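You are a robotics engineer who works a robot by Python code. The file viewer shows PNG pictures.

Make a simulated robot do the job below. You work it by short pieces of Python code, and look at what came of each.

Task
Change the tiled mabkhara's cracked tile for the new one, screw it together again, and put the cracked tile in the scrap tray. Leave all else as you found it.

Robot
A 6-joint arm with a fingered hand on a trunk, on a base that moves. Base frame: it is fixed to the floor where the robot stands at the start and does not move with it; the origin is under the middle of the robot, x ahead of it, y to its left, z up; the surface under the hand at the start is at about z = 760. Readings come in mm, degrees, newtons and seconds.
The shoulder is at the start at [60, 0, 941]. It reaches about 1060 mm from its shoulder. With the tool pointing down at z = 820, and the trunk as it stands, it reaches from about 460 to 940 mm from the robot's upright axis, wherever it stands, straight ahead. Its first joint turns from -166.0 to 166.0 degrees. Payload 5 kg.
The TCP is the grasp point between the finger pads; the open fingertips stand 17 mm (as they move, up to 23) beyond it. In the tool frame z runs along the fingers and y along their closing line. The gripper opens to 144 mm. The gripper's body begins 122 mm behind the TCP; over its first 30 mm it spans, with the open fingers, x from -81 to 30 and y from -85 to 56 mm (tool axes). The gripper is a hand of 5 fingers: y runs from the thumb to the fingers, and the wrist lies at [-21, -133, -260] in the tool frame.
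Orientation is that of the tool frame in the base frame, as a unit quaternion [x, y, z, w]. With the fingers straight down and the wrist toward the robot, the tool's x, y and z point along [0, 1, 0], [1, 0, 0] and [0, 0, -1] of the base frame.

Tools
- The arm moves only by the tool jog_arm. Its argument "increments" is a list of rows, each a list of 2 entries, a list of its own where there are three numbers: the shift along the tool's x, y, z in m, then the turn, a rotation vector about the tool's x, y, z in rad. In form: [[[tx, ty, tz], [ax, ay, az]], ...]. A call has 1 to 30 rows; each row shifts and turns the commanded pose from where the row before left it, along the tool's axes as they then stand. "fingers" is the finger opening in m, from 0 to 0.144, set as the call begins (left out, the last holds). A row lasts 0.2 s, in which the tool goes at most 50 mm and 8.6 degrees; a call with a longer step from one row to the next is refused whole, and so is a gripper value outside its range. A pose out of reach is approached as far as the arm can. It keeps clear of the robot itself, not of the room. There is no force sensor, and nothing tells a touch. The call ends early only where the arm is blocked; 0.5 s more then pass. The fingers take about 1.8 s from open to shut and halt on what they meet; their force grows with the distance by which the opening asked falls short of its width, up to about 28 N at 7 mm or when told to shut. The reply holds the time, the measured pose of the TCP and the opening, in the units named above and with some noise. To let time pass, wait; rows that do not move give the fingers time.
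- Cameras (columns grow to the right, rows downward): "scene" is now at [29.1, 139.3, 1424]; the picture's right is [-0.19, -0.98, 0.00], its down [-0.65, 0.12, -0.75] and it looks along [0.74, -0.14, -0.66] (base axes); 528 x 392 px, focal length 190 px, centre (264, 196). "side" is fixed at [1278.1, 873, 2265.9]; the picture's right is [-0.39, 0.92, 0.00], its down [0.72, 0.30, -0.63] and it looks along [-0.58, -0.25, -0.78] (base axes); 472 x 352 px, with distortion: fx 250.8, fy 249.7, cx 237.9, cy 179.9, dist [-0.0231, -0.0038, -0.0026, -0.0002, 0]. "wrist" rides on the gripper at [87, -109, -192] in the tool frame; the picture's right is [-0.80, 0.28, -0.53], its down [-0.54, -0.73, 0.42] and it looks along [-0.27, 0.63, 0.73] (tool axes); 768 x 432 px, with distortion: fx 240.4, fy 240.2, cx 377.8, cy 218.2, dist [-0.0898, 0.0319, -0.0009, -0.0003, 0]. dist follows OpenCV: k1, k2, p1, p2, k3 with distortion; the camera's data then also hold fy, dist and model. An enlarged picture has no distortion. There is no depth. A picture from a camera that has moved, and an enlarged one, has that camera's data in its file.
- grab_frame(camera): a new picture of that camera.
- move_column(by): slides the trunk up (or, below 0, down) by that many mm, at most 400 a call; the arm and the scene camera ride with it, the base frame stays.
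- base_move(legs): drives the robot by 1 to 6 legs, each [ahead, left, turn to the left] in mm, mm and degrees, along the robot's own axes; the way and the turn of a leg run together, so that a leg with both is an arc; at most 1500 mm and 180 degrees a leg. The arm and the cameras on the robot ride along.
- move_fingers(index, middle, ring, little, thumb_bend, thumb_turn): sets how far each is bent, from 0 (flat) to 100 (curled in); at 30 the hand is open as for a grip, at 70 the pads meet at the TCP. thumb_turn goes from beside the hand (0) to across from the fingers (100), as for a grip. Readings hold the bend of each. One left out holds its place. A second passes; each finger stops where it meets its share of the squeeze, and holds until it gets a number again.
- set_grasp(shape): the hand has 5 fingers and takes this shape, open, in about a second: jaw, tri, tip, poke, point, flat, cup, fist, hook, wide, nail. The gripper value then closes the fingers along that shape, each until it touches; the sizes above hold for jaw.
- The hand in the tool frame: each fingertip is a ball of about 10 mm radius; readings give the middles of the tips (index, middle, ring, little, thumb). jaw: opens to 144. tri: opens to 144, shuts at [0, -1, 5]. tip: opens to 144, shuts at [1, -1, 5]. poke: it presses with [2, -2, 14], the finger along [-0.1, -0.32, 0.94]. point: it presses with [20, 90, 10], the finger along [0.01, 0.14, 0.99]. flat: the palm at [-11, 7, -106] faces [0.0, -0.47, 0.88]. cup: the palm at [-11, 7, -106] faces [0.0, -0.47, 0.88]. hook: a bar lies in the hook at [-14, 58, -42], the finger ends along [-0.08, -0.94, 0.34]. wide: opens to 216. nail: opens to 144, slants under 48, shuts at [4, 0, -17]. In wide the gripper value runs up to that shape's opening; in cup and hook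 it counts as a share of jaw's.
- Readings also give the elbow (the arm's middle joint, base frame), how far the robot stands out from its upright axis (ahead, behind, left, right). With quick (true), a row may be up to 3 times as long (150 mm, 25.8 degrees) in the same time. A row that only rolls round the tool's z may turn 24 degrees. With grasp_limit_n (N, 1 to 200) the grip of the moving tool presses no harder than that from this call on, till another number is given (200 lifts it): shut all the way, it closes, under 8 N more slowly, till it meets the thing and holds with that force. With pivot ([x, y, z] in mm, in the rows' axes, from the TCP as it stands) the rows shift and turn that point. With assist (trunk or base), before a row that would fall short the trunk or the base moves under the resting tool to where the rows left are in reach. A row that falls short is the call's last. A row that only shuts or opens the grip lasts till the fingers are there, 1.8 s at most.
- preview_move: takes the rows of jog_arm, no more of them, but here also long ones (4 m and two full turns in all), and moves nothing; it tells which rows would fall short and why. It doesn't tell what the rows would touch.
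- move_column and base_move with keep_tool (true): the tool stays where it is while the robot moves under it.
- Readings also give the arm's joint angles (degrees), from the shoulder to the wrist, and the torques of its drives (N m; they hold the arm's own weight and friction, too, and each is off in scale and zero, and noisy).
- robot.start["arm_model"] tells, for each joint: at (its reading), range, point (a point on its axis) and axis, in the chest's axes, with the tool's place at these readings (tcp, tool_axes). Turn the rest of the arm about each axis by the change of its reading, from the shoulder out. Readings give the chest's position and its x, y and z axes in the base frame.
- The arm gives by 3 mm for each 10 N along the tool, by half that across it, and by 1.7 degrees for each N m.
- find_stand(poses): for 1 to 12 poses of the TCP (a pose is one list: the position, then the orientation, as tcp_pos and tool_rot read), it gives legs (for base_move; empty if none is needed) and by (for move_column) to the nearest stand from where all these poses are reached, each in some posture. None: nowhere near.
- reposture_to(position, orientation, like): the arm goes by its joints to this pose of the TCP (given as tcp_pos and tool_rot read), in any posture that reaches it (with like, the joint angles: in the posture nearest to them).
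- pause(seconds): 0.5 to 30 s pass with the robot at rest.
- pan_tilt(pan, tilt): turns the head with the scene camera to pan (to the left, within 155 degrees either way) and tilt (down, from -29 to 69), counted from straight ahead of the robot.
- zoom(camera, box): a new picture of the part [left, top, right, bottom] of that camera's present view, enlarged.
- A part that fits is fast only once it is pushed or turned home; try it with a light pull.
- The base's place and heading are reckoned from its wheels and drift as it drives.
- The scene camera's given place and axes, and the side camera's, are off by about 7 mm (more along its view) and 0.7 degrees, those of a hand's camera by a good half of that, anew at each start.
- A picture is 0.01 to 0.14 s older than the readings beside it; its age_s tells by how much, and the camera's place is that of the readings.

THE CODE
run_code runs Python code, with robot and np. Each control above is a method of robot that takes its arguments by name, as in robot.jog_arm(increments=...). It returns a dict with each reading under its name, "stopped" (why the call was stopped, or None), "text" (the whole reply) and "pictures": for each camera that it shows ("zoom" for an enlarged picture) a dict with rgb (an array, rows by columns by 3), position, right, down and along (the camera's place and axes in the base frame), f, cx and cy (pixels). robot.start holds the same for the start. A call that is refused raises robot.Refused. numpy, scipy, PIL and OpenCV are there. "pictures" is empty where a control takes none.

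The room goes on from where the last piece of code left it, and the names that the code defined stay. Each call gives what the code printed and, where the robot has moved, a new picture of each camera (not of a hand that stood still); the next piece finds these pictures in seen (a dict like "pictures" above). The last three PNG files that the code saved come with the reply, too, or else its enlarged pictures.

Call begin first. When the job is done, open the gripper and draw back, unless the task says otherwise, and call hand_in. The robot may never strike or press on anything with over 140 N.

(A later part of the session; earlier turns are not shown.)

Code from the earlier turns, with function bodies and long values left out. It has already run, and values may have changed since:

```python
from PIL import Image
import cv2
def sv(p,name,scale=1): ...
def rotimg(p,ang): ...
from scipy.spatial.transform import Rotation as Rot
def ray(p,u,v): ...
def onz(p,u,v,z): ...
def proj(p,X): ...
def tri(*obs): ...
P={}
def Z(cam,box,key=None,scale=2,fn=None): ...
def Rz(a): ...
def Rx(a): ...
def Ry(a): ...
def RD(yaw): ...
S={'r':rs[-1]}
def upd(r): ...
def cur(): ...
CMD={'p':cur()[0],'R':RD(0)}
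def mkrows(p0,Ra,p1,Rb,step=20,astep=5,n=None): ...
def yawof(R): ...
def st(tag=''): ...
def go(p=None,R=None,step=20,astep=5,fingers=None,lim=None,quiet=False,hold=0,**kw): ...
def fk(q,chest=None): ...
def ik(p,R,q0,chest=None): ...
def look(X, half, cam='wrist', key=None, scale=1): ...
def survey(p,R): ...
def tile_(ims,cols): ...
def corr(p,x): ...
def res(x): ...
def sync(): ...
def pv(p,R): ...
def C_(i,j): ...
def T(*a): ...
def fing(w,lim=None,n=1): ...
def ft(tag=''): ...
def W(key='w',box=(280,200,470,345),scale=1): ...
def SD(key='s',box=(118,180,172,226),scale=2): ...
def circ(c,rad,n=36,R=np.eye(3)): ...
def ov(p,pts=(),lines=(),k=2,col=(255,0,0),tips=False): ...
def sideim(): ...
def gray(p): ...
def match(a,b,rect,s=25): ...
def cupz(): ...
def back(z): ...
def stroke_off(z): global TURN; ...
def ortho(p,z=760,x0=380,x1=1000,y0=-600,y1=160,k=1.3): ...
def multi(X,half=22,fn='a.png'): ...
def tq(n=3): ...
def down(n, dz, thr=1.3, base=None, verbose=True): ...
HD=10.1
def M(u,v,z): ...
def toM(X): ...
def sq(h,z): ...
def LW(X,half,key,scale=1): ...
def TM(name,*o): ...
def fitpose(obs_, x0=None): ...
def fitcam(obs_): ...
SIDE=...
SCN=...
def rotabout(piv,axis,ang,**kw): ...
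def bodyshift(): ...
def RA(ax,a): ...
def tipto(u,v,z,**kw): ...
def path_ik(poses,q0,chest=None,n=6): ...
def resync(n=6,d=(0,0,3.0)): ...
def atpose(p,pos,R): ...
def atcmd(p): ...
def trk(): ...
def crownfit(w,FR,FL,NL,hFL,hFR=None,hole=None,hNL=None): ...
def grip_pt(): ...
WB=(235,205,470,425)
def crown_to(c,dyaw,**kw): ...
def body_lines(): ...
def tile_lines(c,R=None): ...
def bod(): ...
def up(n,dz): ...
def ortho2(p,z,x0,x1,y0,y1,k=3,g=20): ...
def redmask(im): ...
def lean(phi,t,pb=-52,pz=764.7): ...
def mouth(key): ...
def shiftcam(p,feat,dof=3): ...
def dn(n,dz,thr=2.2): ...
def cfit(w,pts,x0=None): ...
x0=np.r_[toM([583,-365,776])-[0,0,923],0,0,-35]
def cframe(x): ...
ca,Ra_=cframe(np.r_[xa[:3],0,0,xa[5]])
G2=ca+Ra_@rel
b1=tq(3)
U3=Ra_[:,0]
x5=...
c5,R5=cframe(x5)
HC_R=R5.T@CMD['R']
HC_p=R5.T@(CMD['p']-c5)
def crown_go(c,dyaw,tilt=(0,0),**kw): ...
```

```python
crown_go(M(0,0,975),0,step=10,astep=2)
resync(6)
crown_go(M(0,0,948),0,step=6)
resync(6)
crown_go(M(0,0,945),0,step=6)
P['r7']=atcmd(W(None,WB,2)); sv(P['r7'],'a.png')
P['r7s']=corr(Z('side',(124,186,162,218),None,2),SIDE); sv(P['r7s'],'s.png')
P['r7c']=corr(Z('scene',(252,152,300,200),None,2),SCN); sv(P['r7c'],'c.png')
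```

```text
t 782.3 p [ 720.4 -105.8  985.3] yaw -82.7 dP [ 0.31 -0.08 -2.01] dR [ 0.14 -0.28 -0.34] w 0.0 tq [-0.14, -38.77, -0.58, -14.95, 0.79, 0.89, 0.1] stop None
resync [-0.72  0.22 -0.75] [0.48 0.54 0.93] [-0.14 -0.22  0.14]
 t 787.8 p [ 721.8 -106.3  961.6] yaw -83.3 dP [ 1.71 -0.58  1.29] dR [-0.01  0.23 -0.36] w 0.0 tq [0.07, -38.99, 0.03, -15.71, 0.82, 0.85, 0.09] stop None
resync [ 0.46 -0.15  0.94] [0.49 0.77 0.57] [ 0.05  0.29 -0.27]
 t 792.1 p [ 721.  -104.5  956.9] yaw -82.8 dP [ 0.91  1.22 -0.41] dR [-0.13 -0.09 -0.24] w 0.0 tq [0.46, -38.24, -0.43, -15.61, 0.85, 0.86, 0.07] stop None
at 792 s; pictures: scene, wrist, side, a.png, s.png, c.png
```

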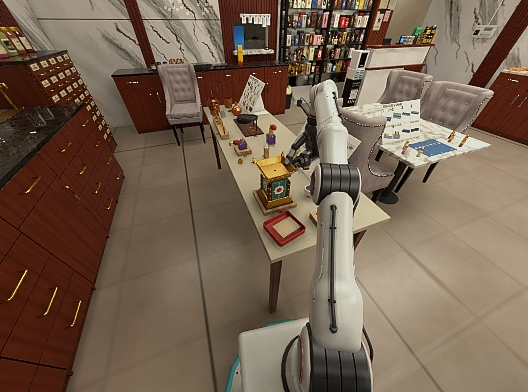

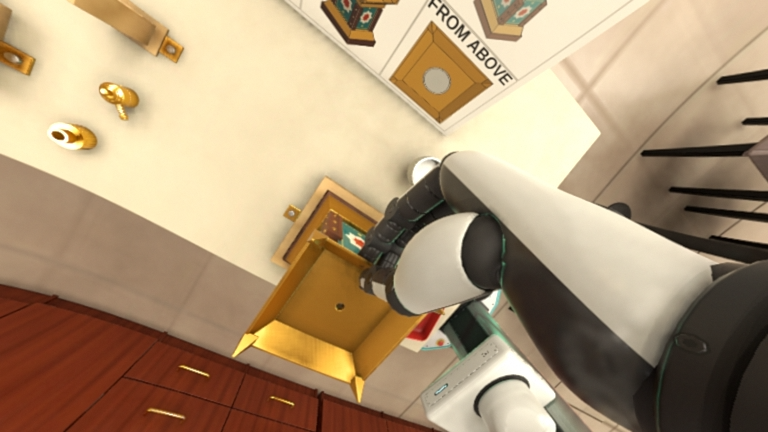

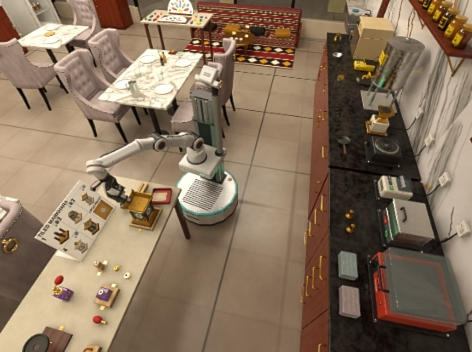

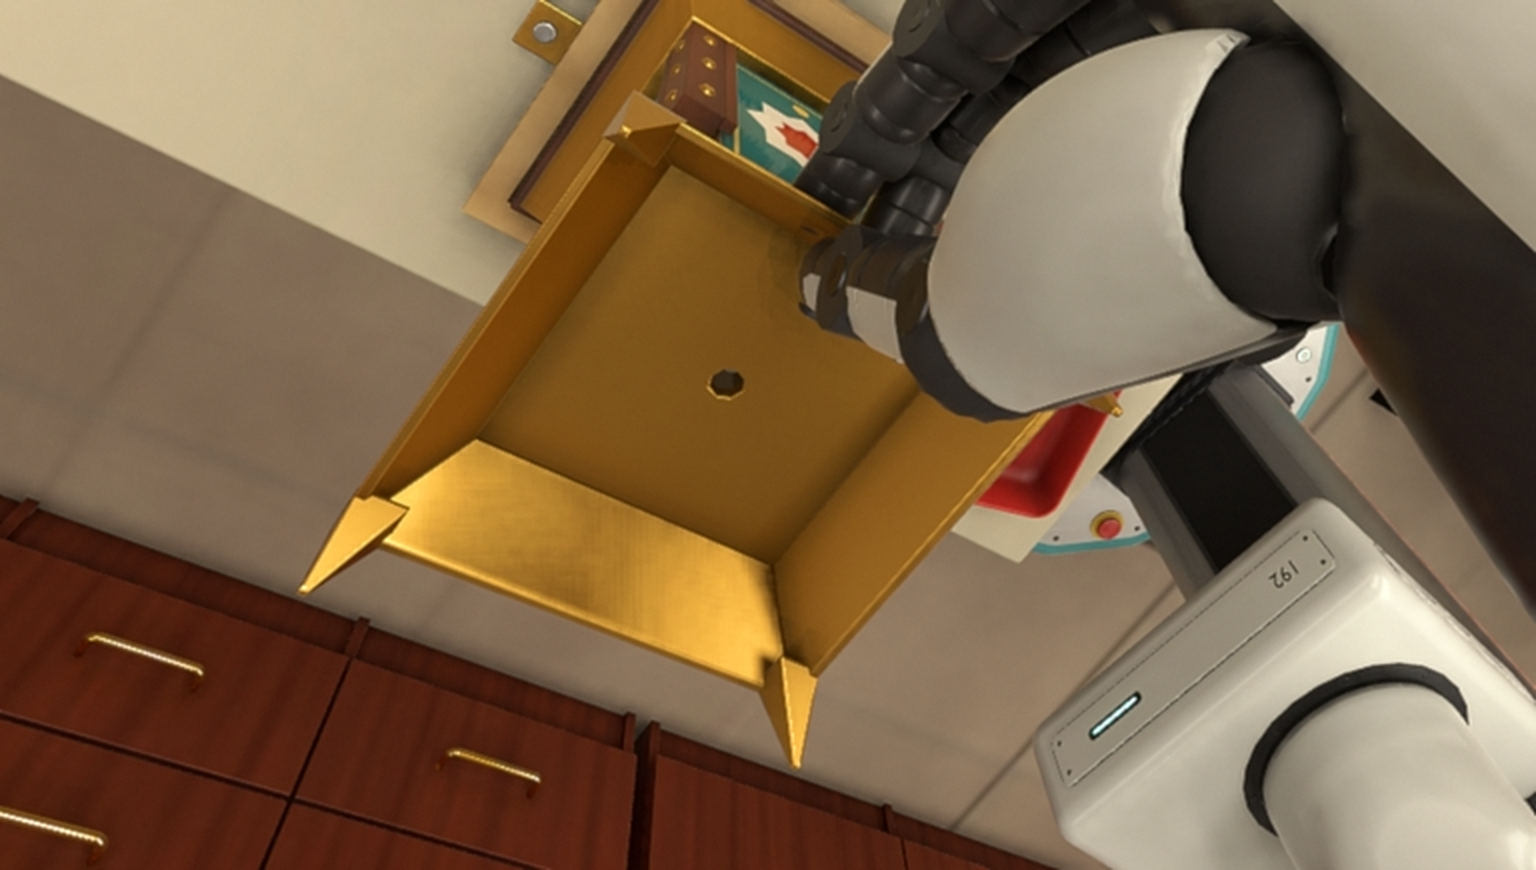

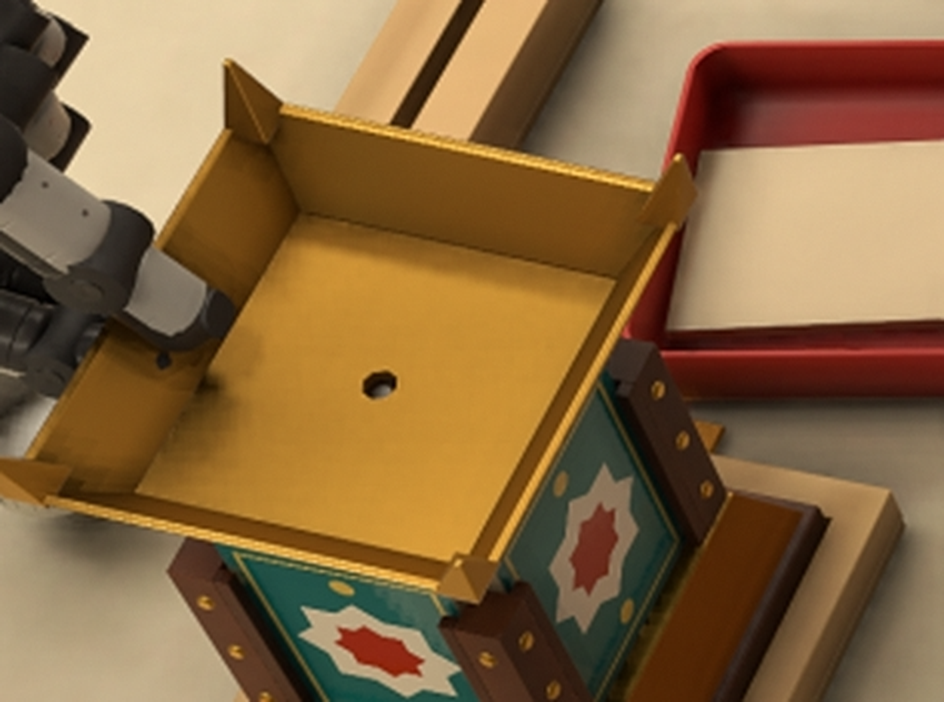

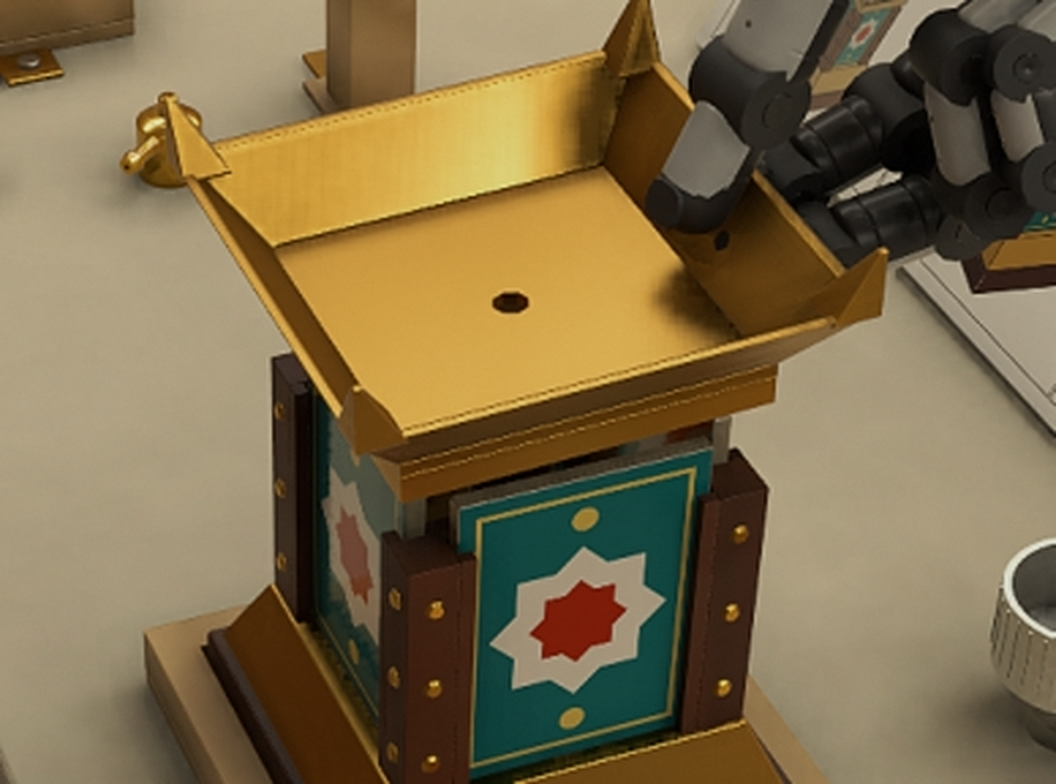

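```python
x7=cfit(P['r7'],dict(FR=(672,165),FL=(479,439),NL=(774,564),hFL=(302,590),hFR=(625,130),hNL=(797,765),hole=(725.5,384)))
MD=dict(FR=(50,-50,923),FL=(50,50,923),NL=(-50,50,923),NR=(-50,-50,923),hFL=(70.7,70.7,963.5),hFR=(70.7,-70.7,963.5),hNL=(-70.7,70.7,963.5),hNR=(-70.7,-70.7,963.5),hole=(0,0,923))
s,c=P['r7s'],P['r7c']
so=dict(NR=(300,212),NL=(616,277),FR=(135,491),hole=(379.5,385),hNR=(229,61),hNL=(681,156),hFL=(458,556))
co=dict(FL=(275,246),FR=(603,166),hole=(510.5,302),hFL=(168,95),hNL=(357,387),hNR=(885,250))
print(fitpose([(s,MD[k],*v) for k,v in so.items()]+[(c,MD[k],*v) for k,v in co.items()]))
TM('hole',(s,379.5,385),(c,510.5,302))
so_=corr(P['s_open'],SIDE); co_=corr(P['c_open'],SCN)
TM('stud',(so_,378,366),(co_,534,167))
print(toM(onz(so_,378,366,934)),toM(onz(co_,534,167,934)),toM(onz(s,379.5,385,945)),toM(onz(c,510.5,302,945)))
# stud as seen by the wrist camera when the crown was seated
for k in ('g3','g4'):
    print(k,proj(P[k],M(0,0,934)),proj(P[k],M(0,0,923)))
print(fitpose([(P['g8'],MD[k],*v) for k,v in dict(FR=(674,160),FL=(484,430),NL=(776,557),hFL=(309,581),hFR=(626,127),hole=(728,377),hNL=(797,759)).items()]))
Image.fromarray(np.hstack([cv2.resize(so_['rgb'][316:416,328:428],None,fx=6,fy=6,interpolation=cv2.INTER_CUBIC),cv2.resize(co_['rgb'][117:217,484:584],None,fx=6,fy=6,interpolation=cv2.INTER_CUBIC)])).save('a.png')
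```

```text
crown [-0.8   0.07 19.69 -2.2  -0.35  0.19] 1.0
(array([-0.34,  0.79, 19.12, -1.74, -0.67, -0.06]), np.float64(1.9466063380621603))
hole [  0.22   0.67 940.9 ] [0.2, 0.2]
stud [ -0.23  -1.89 933.8 ] [0.1, 0.1]
[ -0.06  -1.61 934.  ] [ -0.46  -1.91 934.  ] [  2.49   3.3  945.  ] [ -5.24   3.01 945.  ]
g3 [[702.09 472.96]] [[699.58 450.03]]
g4 [[702.09 472.96]] [[699.58 450.03]]
(array([-2.4 ,  0.25, 22.8 , -0.3 , -1.95,  0.73]), np.float64(1.4349933661178447))
at 792 s; pictures: a.png
```

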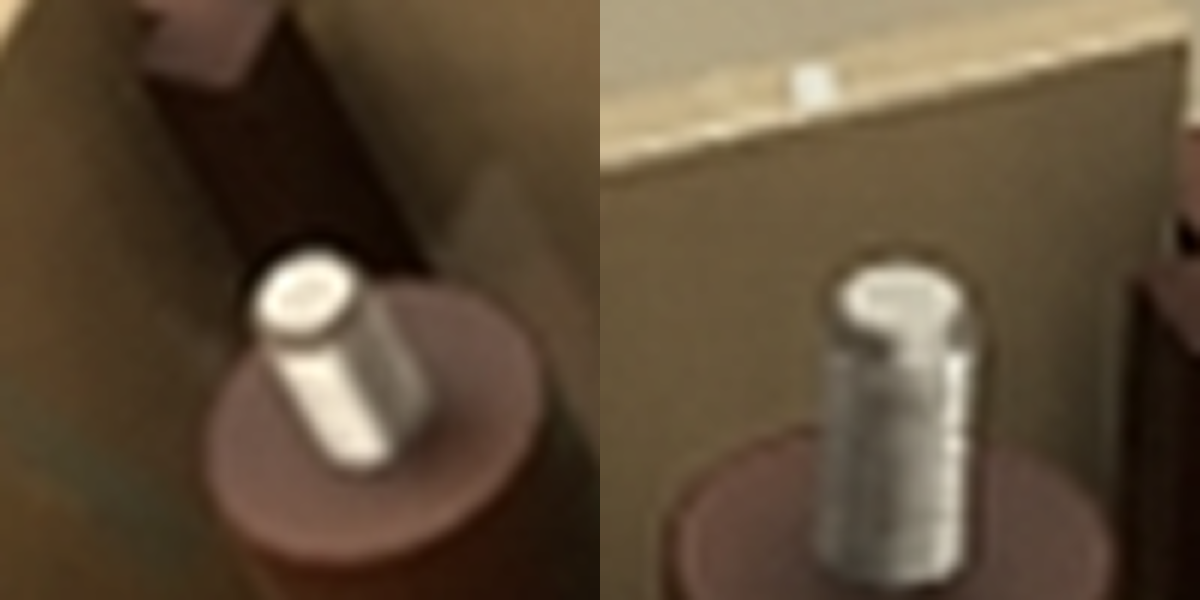

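```python
for p_,pts in ((co_,[(437,388),(752,314),(320,198)]),(c,[(408,571),(769,490),(273,358)])):
    print([toM(onz(p_,*q,904)).round(1) for q in pts])
def setHC(x):
    global HC_R,HC_p
    c_,R_=cframe(np.array(x,float)); HC_R=R_.T@CMD['R']; HC_p=R_.T@(CMD['p']-c_)
setHC([0.2,0.7,19.0,-2.0,-0.5,0.1])
ref=SD(None)
crown_go(M(-0.2,-1.7,942),0,tilt=(0.3,0),step=3,astep=1,quiet=True)
b1=tq(3)
crown_go(M(-0.2,-1.7,938.5),0,tilt=(0.3,0),step=3)
def three(k):
    P[k]=atcmd(W(None,WB,2)); P[k+'s']=corr(Z('side',(124,186,162,218),None,2),SIDE); P[k+'c']=corr(Z('scene',(252,152,300,200),None,2),SCN)
    sv(P[k],'a.png'); sv(P[k+'s'],'s.png'); sv(P[k+'c'],'c.png')
three('r8'); print(tq(2)-b1,bod())
```

```text
[array([-56.8,  53.2, 904. ]), array([-58.6, -51.2, 904. ]), array([ 48.6,  51.9, 904. ])]
[array([-54.8,  52.3, 904. ]), array([-58.1, -51.6, 904. ]), array([ 48.8,  51.9, 904. ])]
 t 795.2 p [ 720.  -108.9  950.7] yaw -83.3 dP [-0.23 -0.2  -0.55] dR [ 0.19 -0.05  0.15] w 0.0 tq [0.57, -38.51, -0.39, -15.38, 0.98, 1.01, 0.0] stop None
[ 0.14  0.14 -0.12 -0.52 -0.06  0.06 -0.03] [-0.  0.]
at 796 s; pictures: scene, wrist, side, a.png, s.png, c.png
```

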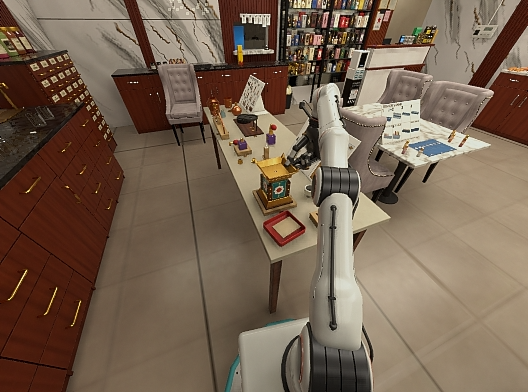

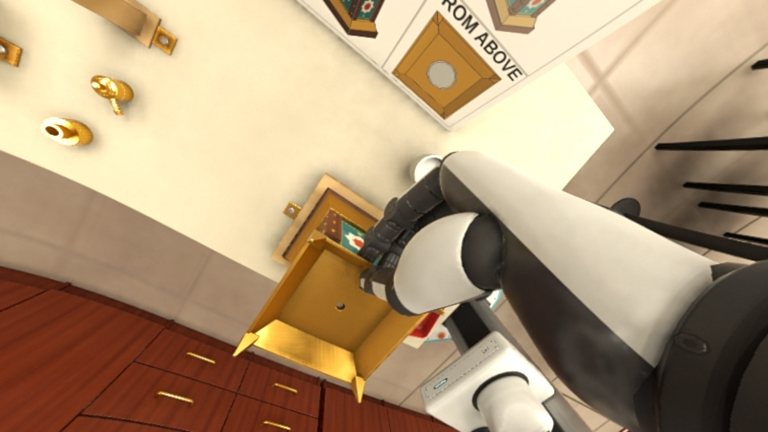

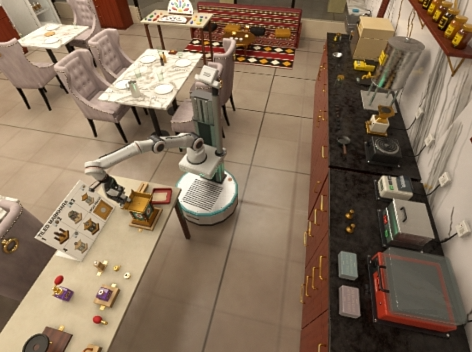

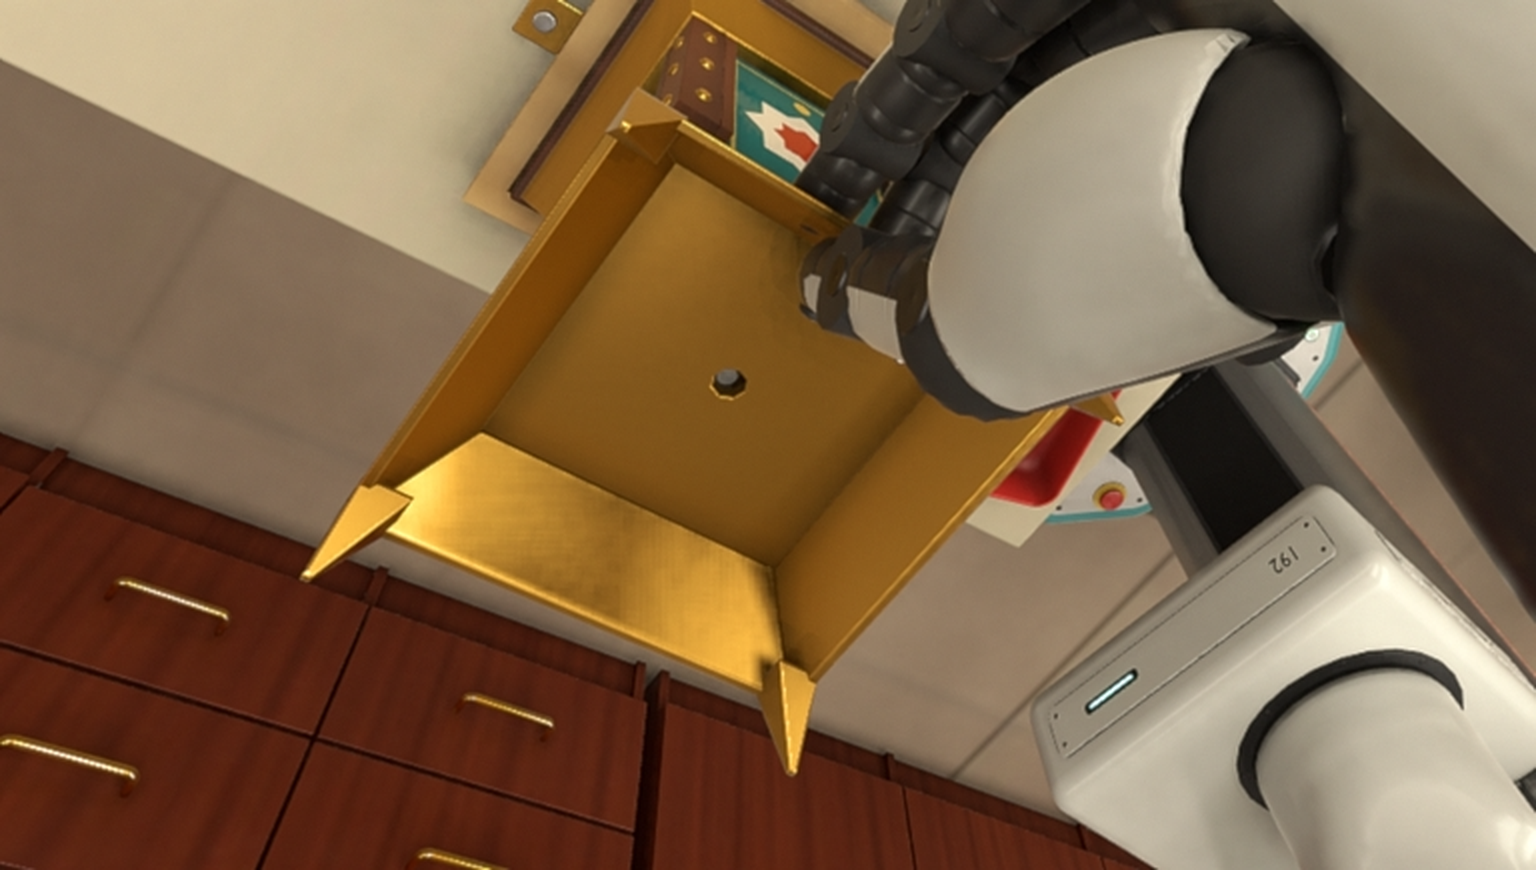

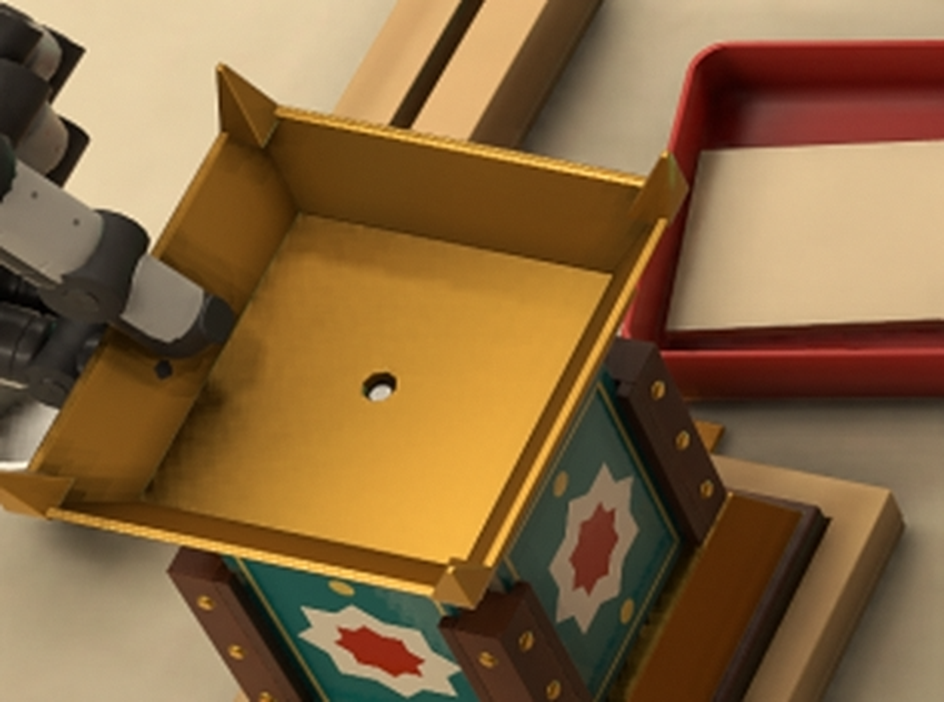

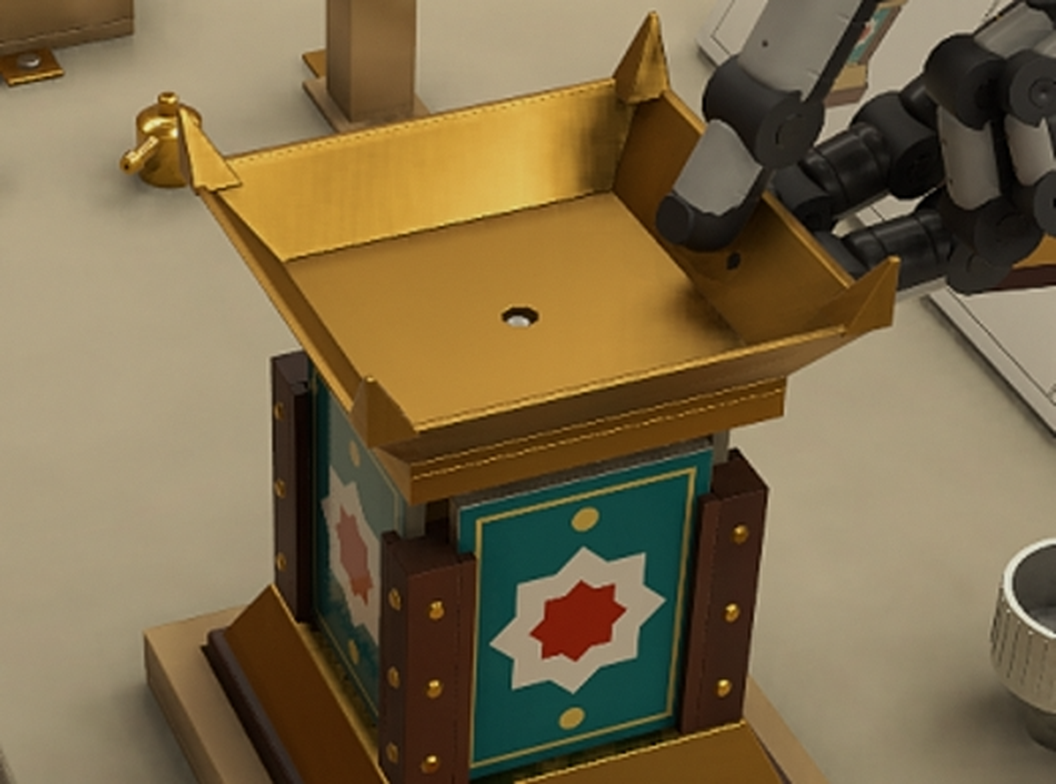

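```python
x8=cfit(P['r8'],dict(FR=(676,163),FL=(483,432),NL=(773,567),hFL=(305,578),hFR=(626,125),hNL=(792,773),hole=(728,384)))
s,c=P['r8s'],P['r8c']
so=dict(NR=(299,213),NL=(611,273),hole=(379.5,387),hNR=(221,65),hNL=(667,153),hFL=(452,561))
co=dict(FL=(287,261),FR=(612,193),hole=(519.5,317),hFL=(181,111),hNL=(369,377),hNR=(894,259),hFR=(654,14))
print(fitpose([(s,MD[k],*v) for k,v in so.items()]+[(c,MD[k],*v) for k,v in co.items()]))
TM('hole',(s,379.5,387),(c,519.5,317))
def crop(p,u,v,h=30,k=10): return cv2.resize(p['rgb'][v-h:v+h,u-h:u+h],None,fx=k,fy=k,interpolation=cv2.INTER_CUBIC)
Image.fromarray(np.hstack([crop(P['r8'],728,384,25),crop(s,380,387,25),crop(c,520,317,25)])).save('a.png')
```

```text
crown [-1.85 -2.31 15.94 -0.26  1.98 -0.28] 1.1
(array([-2.16, -1.58, 15.17, -0.05,  1.83, -0.22]), np.float64(2.0282075973494265))
hole [ -1.5   -1.56 936.6 ] [0.1, 0.1]
at 796 s; pictures: a.png
```

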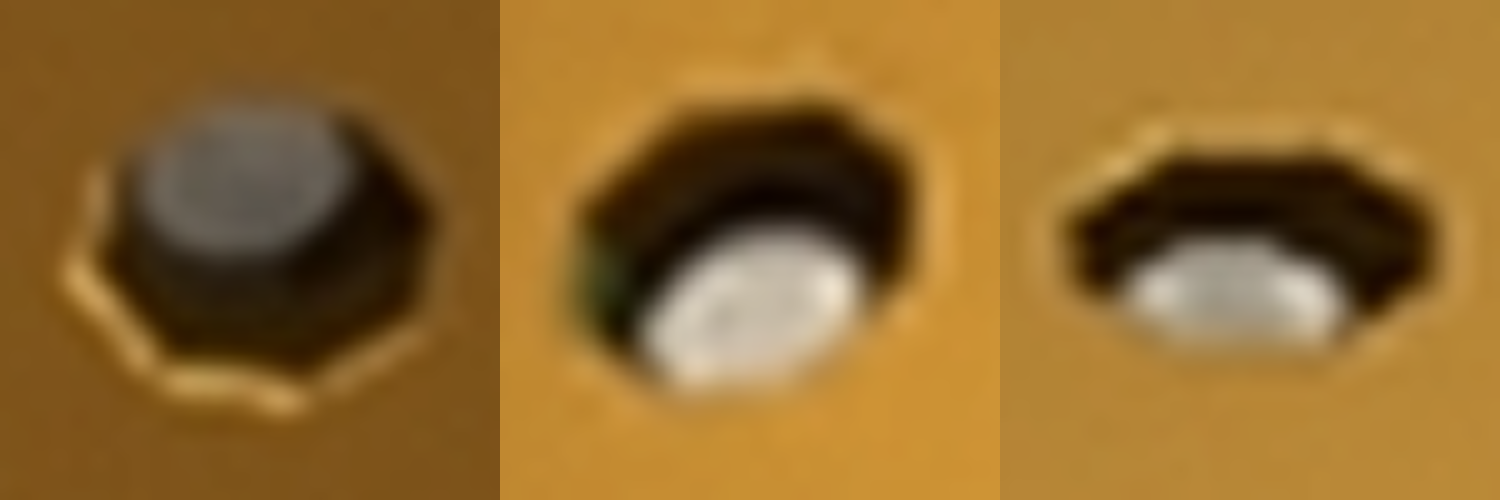

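```python
setHC([-1.4,-1.7,15.2,-0.1,1.9,-0.2])
crown_go(M(-0.4,-1.6,938.2),0,tilt=(0.3,0.7),step=3,astep=1,quiet=True)
for z in (936.5,935,933.5,932):
    crown_go(M(-0.4,-1.6,z),0,tilt=(0.3,0.7),step=3,astep=1,quiet=True); print(z,(tq(1)-b1)[[0,1,3,4,5]],bod())
three('r9')
```

```text
936.5 [-0.12 -0.5  -0.05 -0.06 -0.13] [-0.  0.]
935 [-0.03 -0.18 -0.71  0.12 -0.04] [-0.  0.]
933.5 [ 0.03 -0.78 -0.79  0.11 -0.08] [-0.  0.]
932 [-0.07 -0.18 -0.87  0.06  0.19] [-0.  0.]
at 799 s; pictures: scene, wrist, side, a.png, s.png, c.png
```

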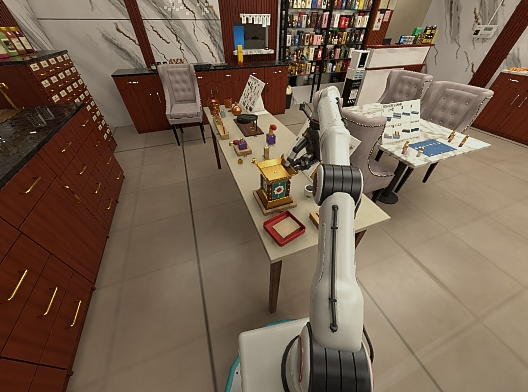

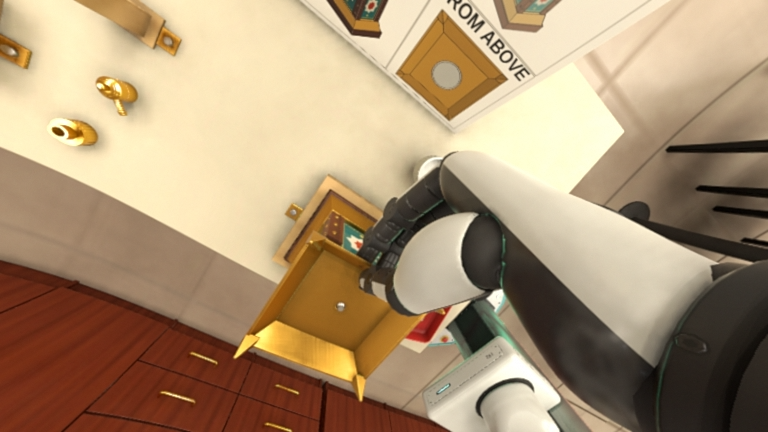

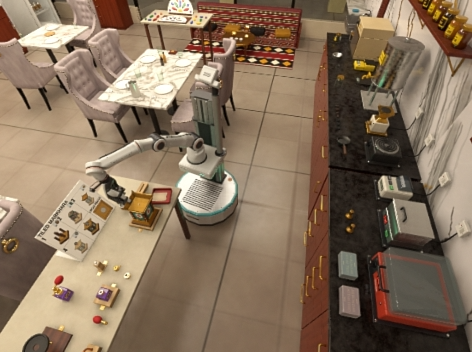

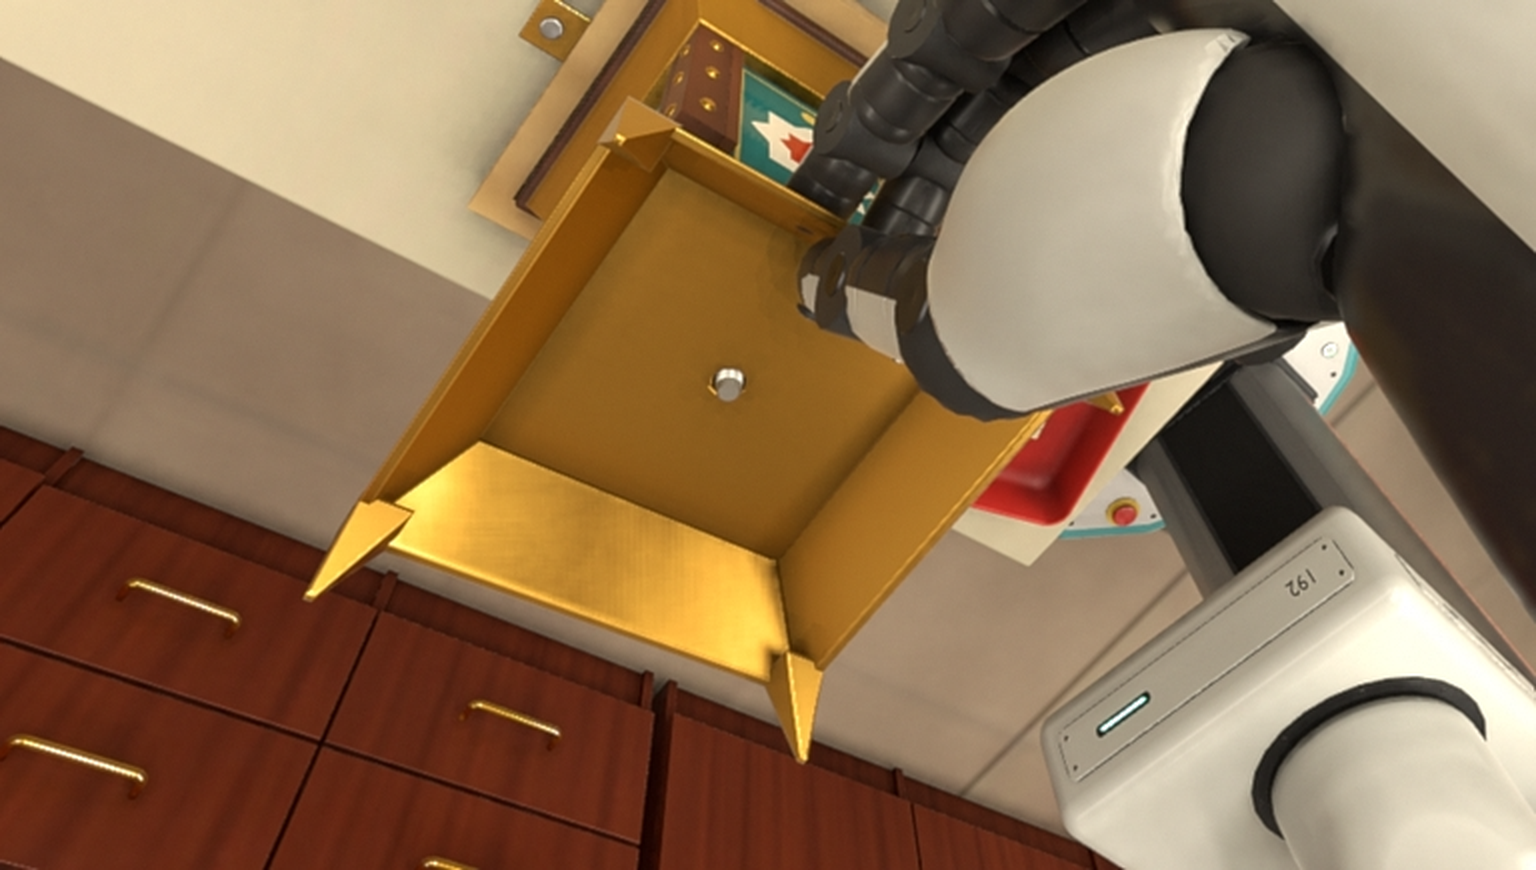

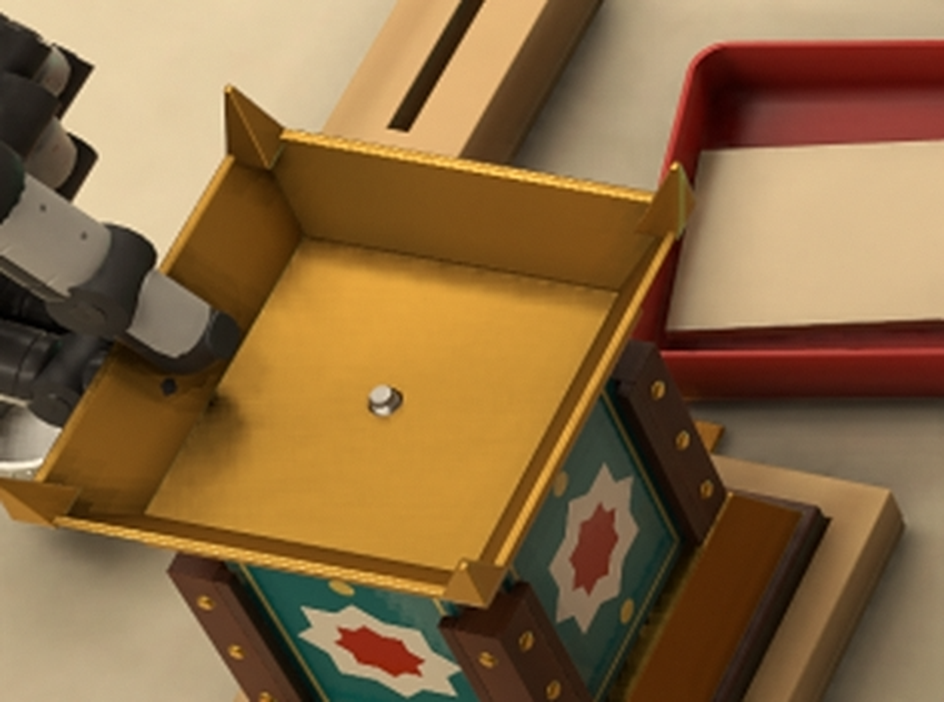

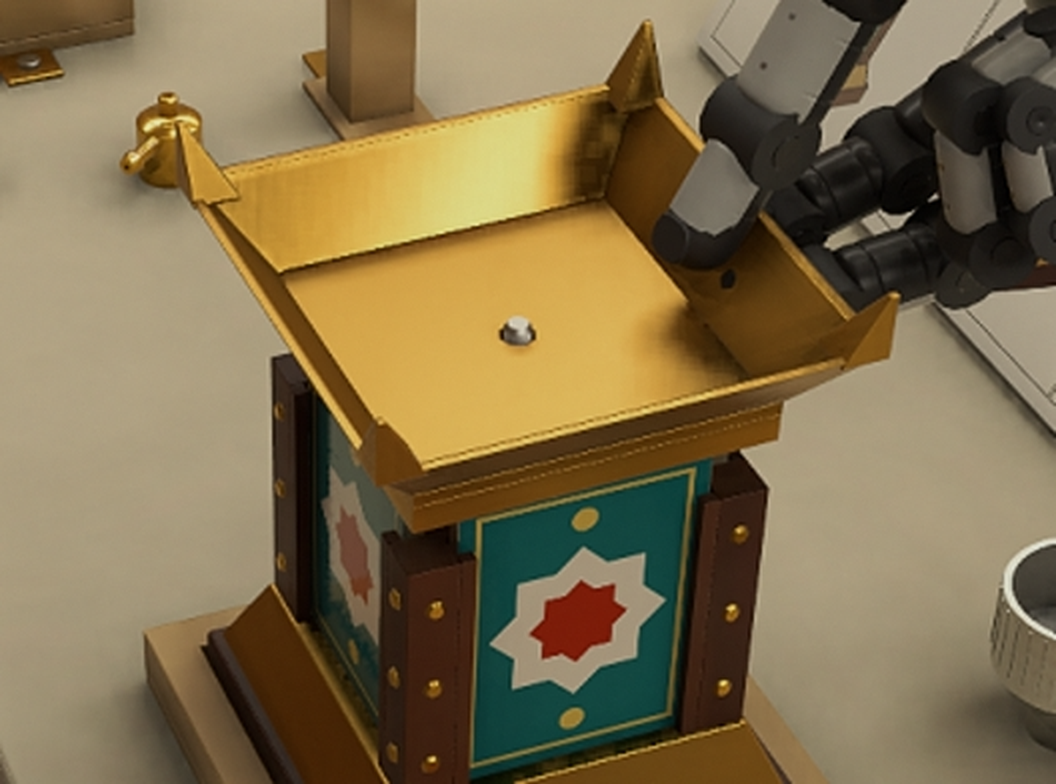

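```python
x9=cfit(P['r9'],dict(FR=(666,168),FL=(481,441),NL=(777,559),hFL=(309,598),hFR=(620,139),hNL=(804,761),hole=(728,384)))
s,c=P['r9s'],P['r9c']
so=dict(NR=(302,236),NL=(616,292),hole=(385,402),hNR=(229,87),hNL=(676,164),hFL=(464,563))
co=dict(FL=(281,272),FR=(604,197),hole=(518,333),hFL=(178,125),hNL=(381,421),hNR=(894,295),hFR=(647,22))
print(fitpose([(s,MD[k],*v) for k,v in so.items()]+[(c,MD[k],*v) for k,v in co.items()]))
sv(P['s_init'],'s.png'); sv(P['c_cupup2'],'c.png'); sv(P['s_crown_grip'],'a.png')
```

```text
crown [-0.64 -2.14  9.71 -0.05 -1.77  1.19] 1.4
(array([-0.87, -1.58,  8.53, -0.2 , -1.76,  1.09]), np.float64(1.4315454616532894))
at 799 s; pictures: s.png, c.png, a.png
```

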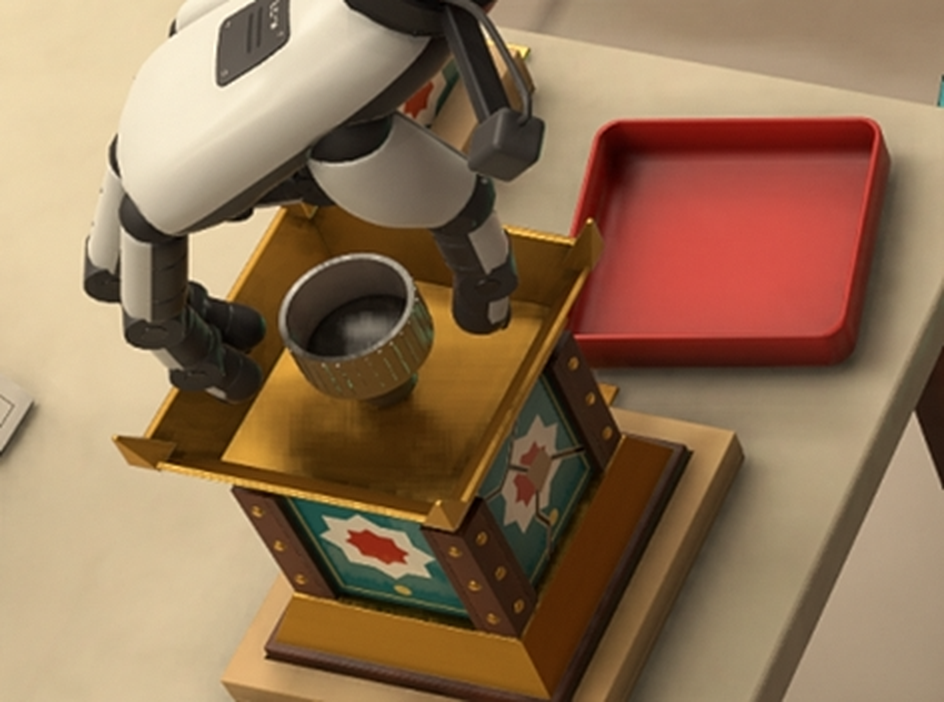

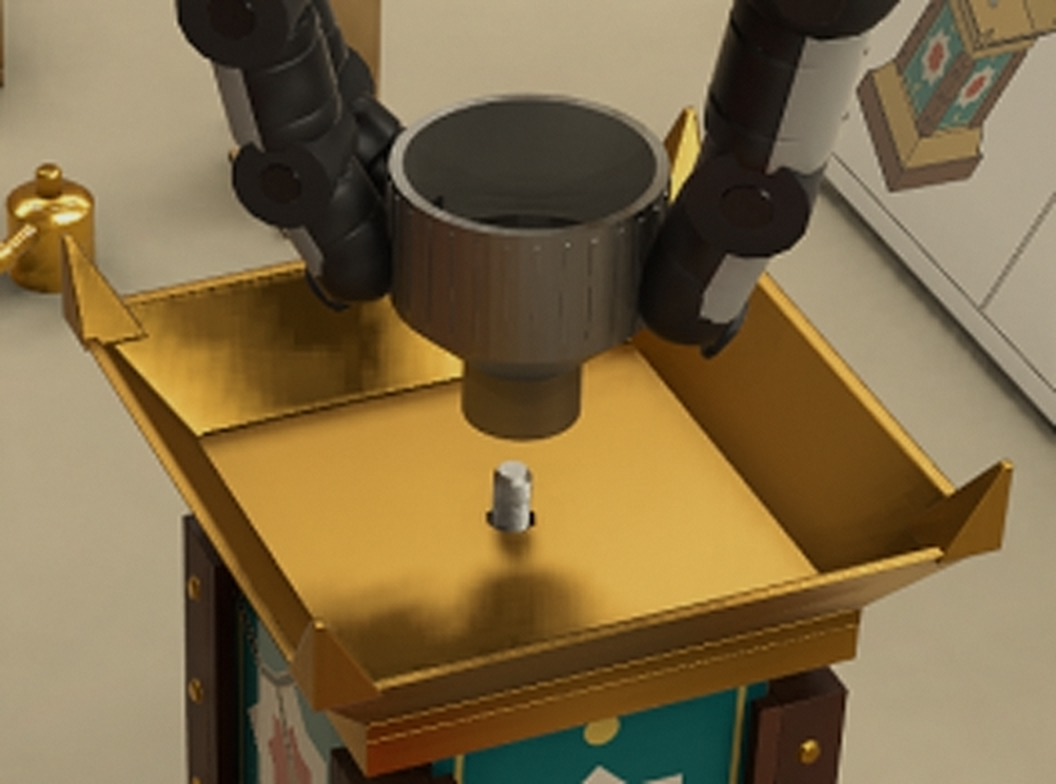

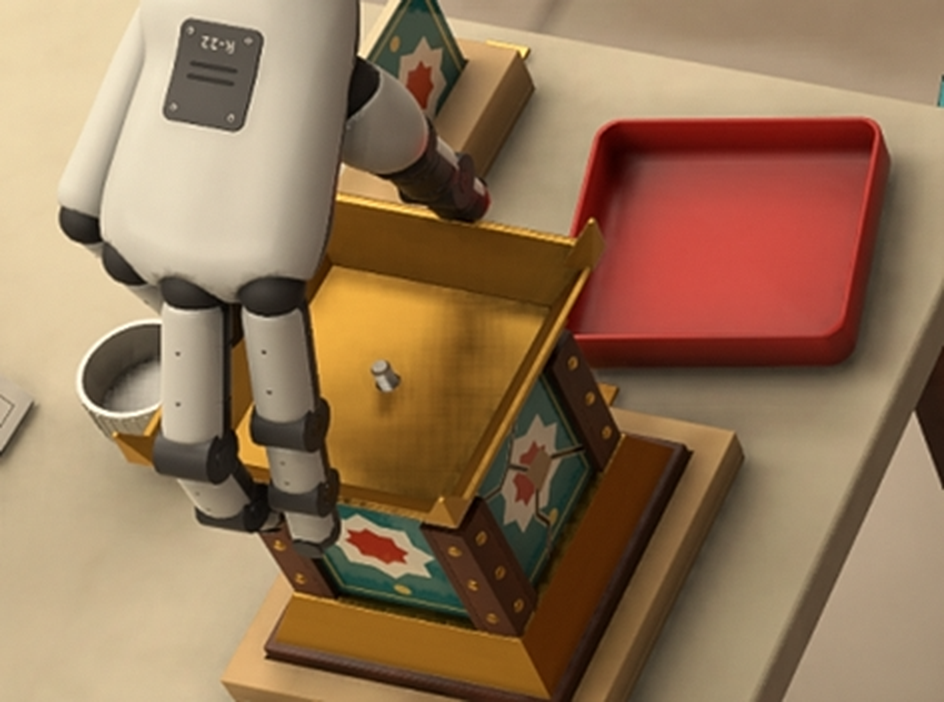

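```python
setHC([-0.85,-1.7,8.8,-0.15,0.0,1.1])
crown_go(M(-0.1,-1.6,932.5),0,tilt=(0.2,0.0),step=3,astep=1,quiet=True)
for z in (931,929.5,928):
    crown_go(M(-0.1,-1.6,z),0,tilt=(0.2,0.0),step=3,astep=1,quiet=True); print(z,(tq(1)-b1)[[0,1,3,4,5]],bod())
three('r10')
```

```text
931 [-0.32  1.09 -0.85 -0.03  0.11] [-0.  0.]
929.5 [-0.18  1.04 -0.57 -0.01  0.06] [-0.  0.]
928 [-0.06 -0.04 -0.6   0.18  0.05] [-0.  0.]
at 801 s; pictures: scene, wrist, side, a.png, s.png, c.png
```

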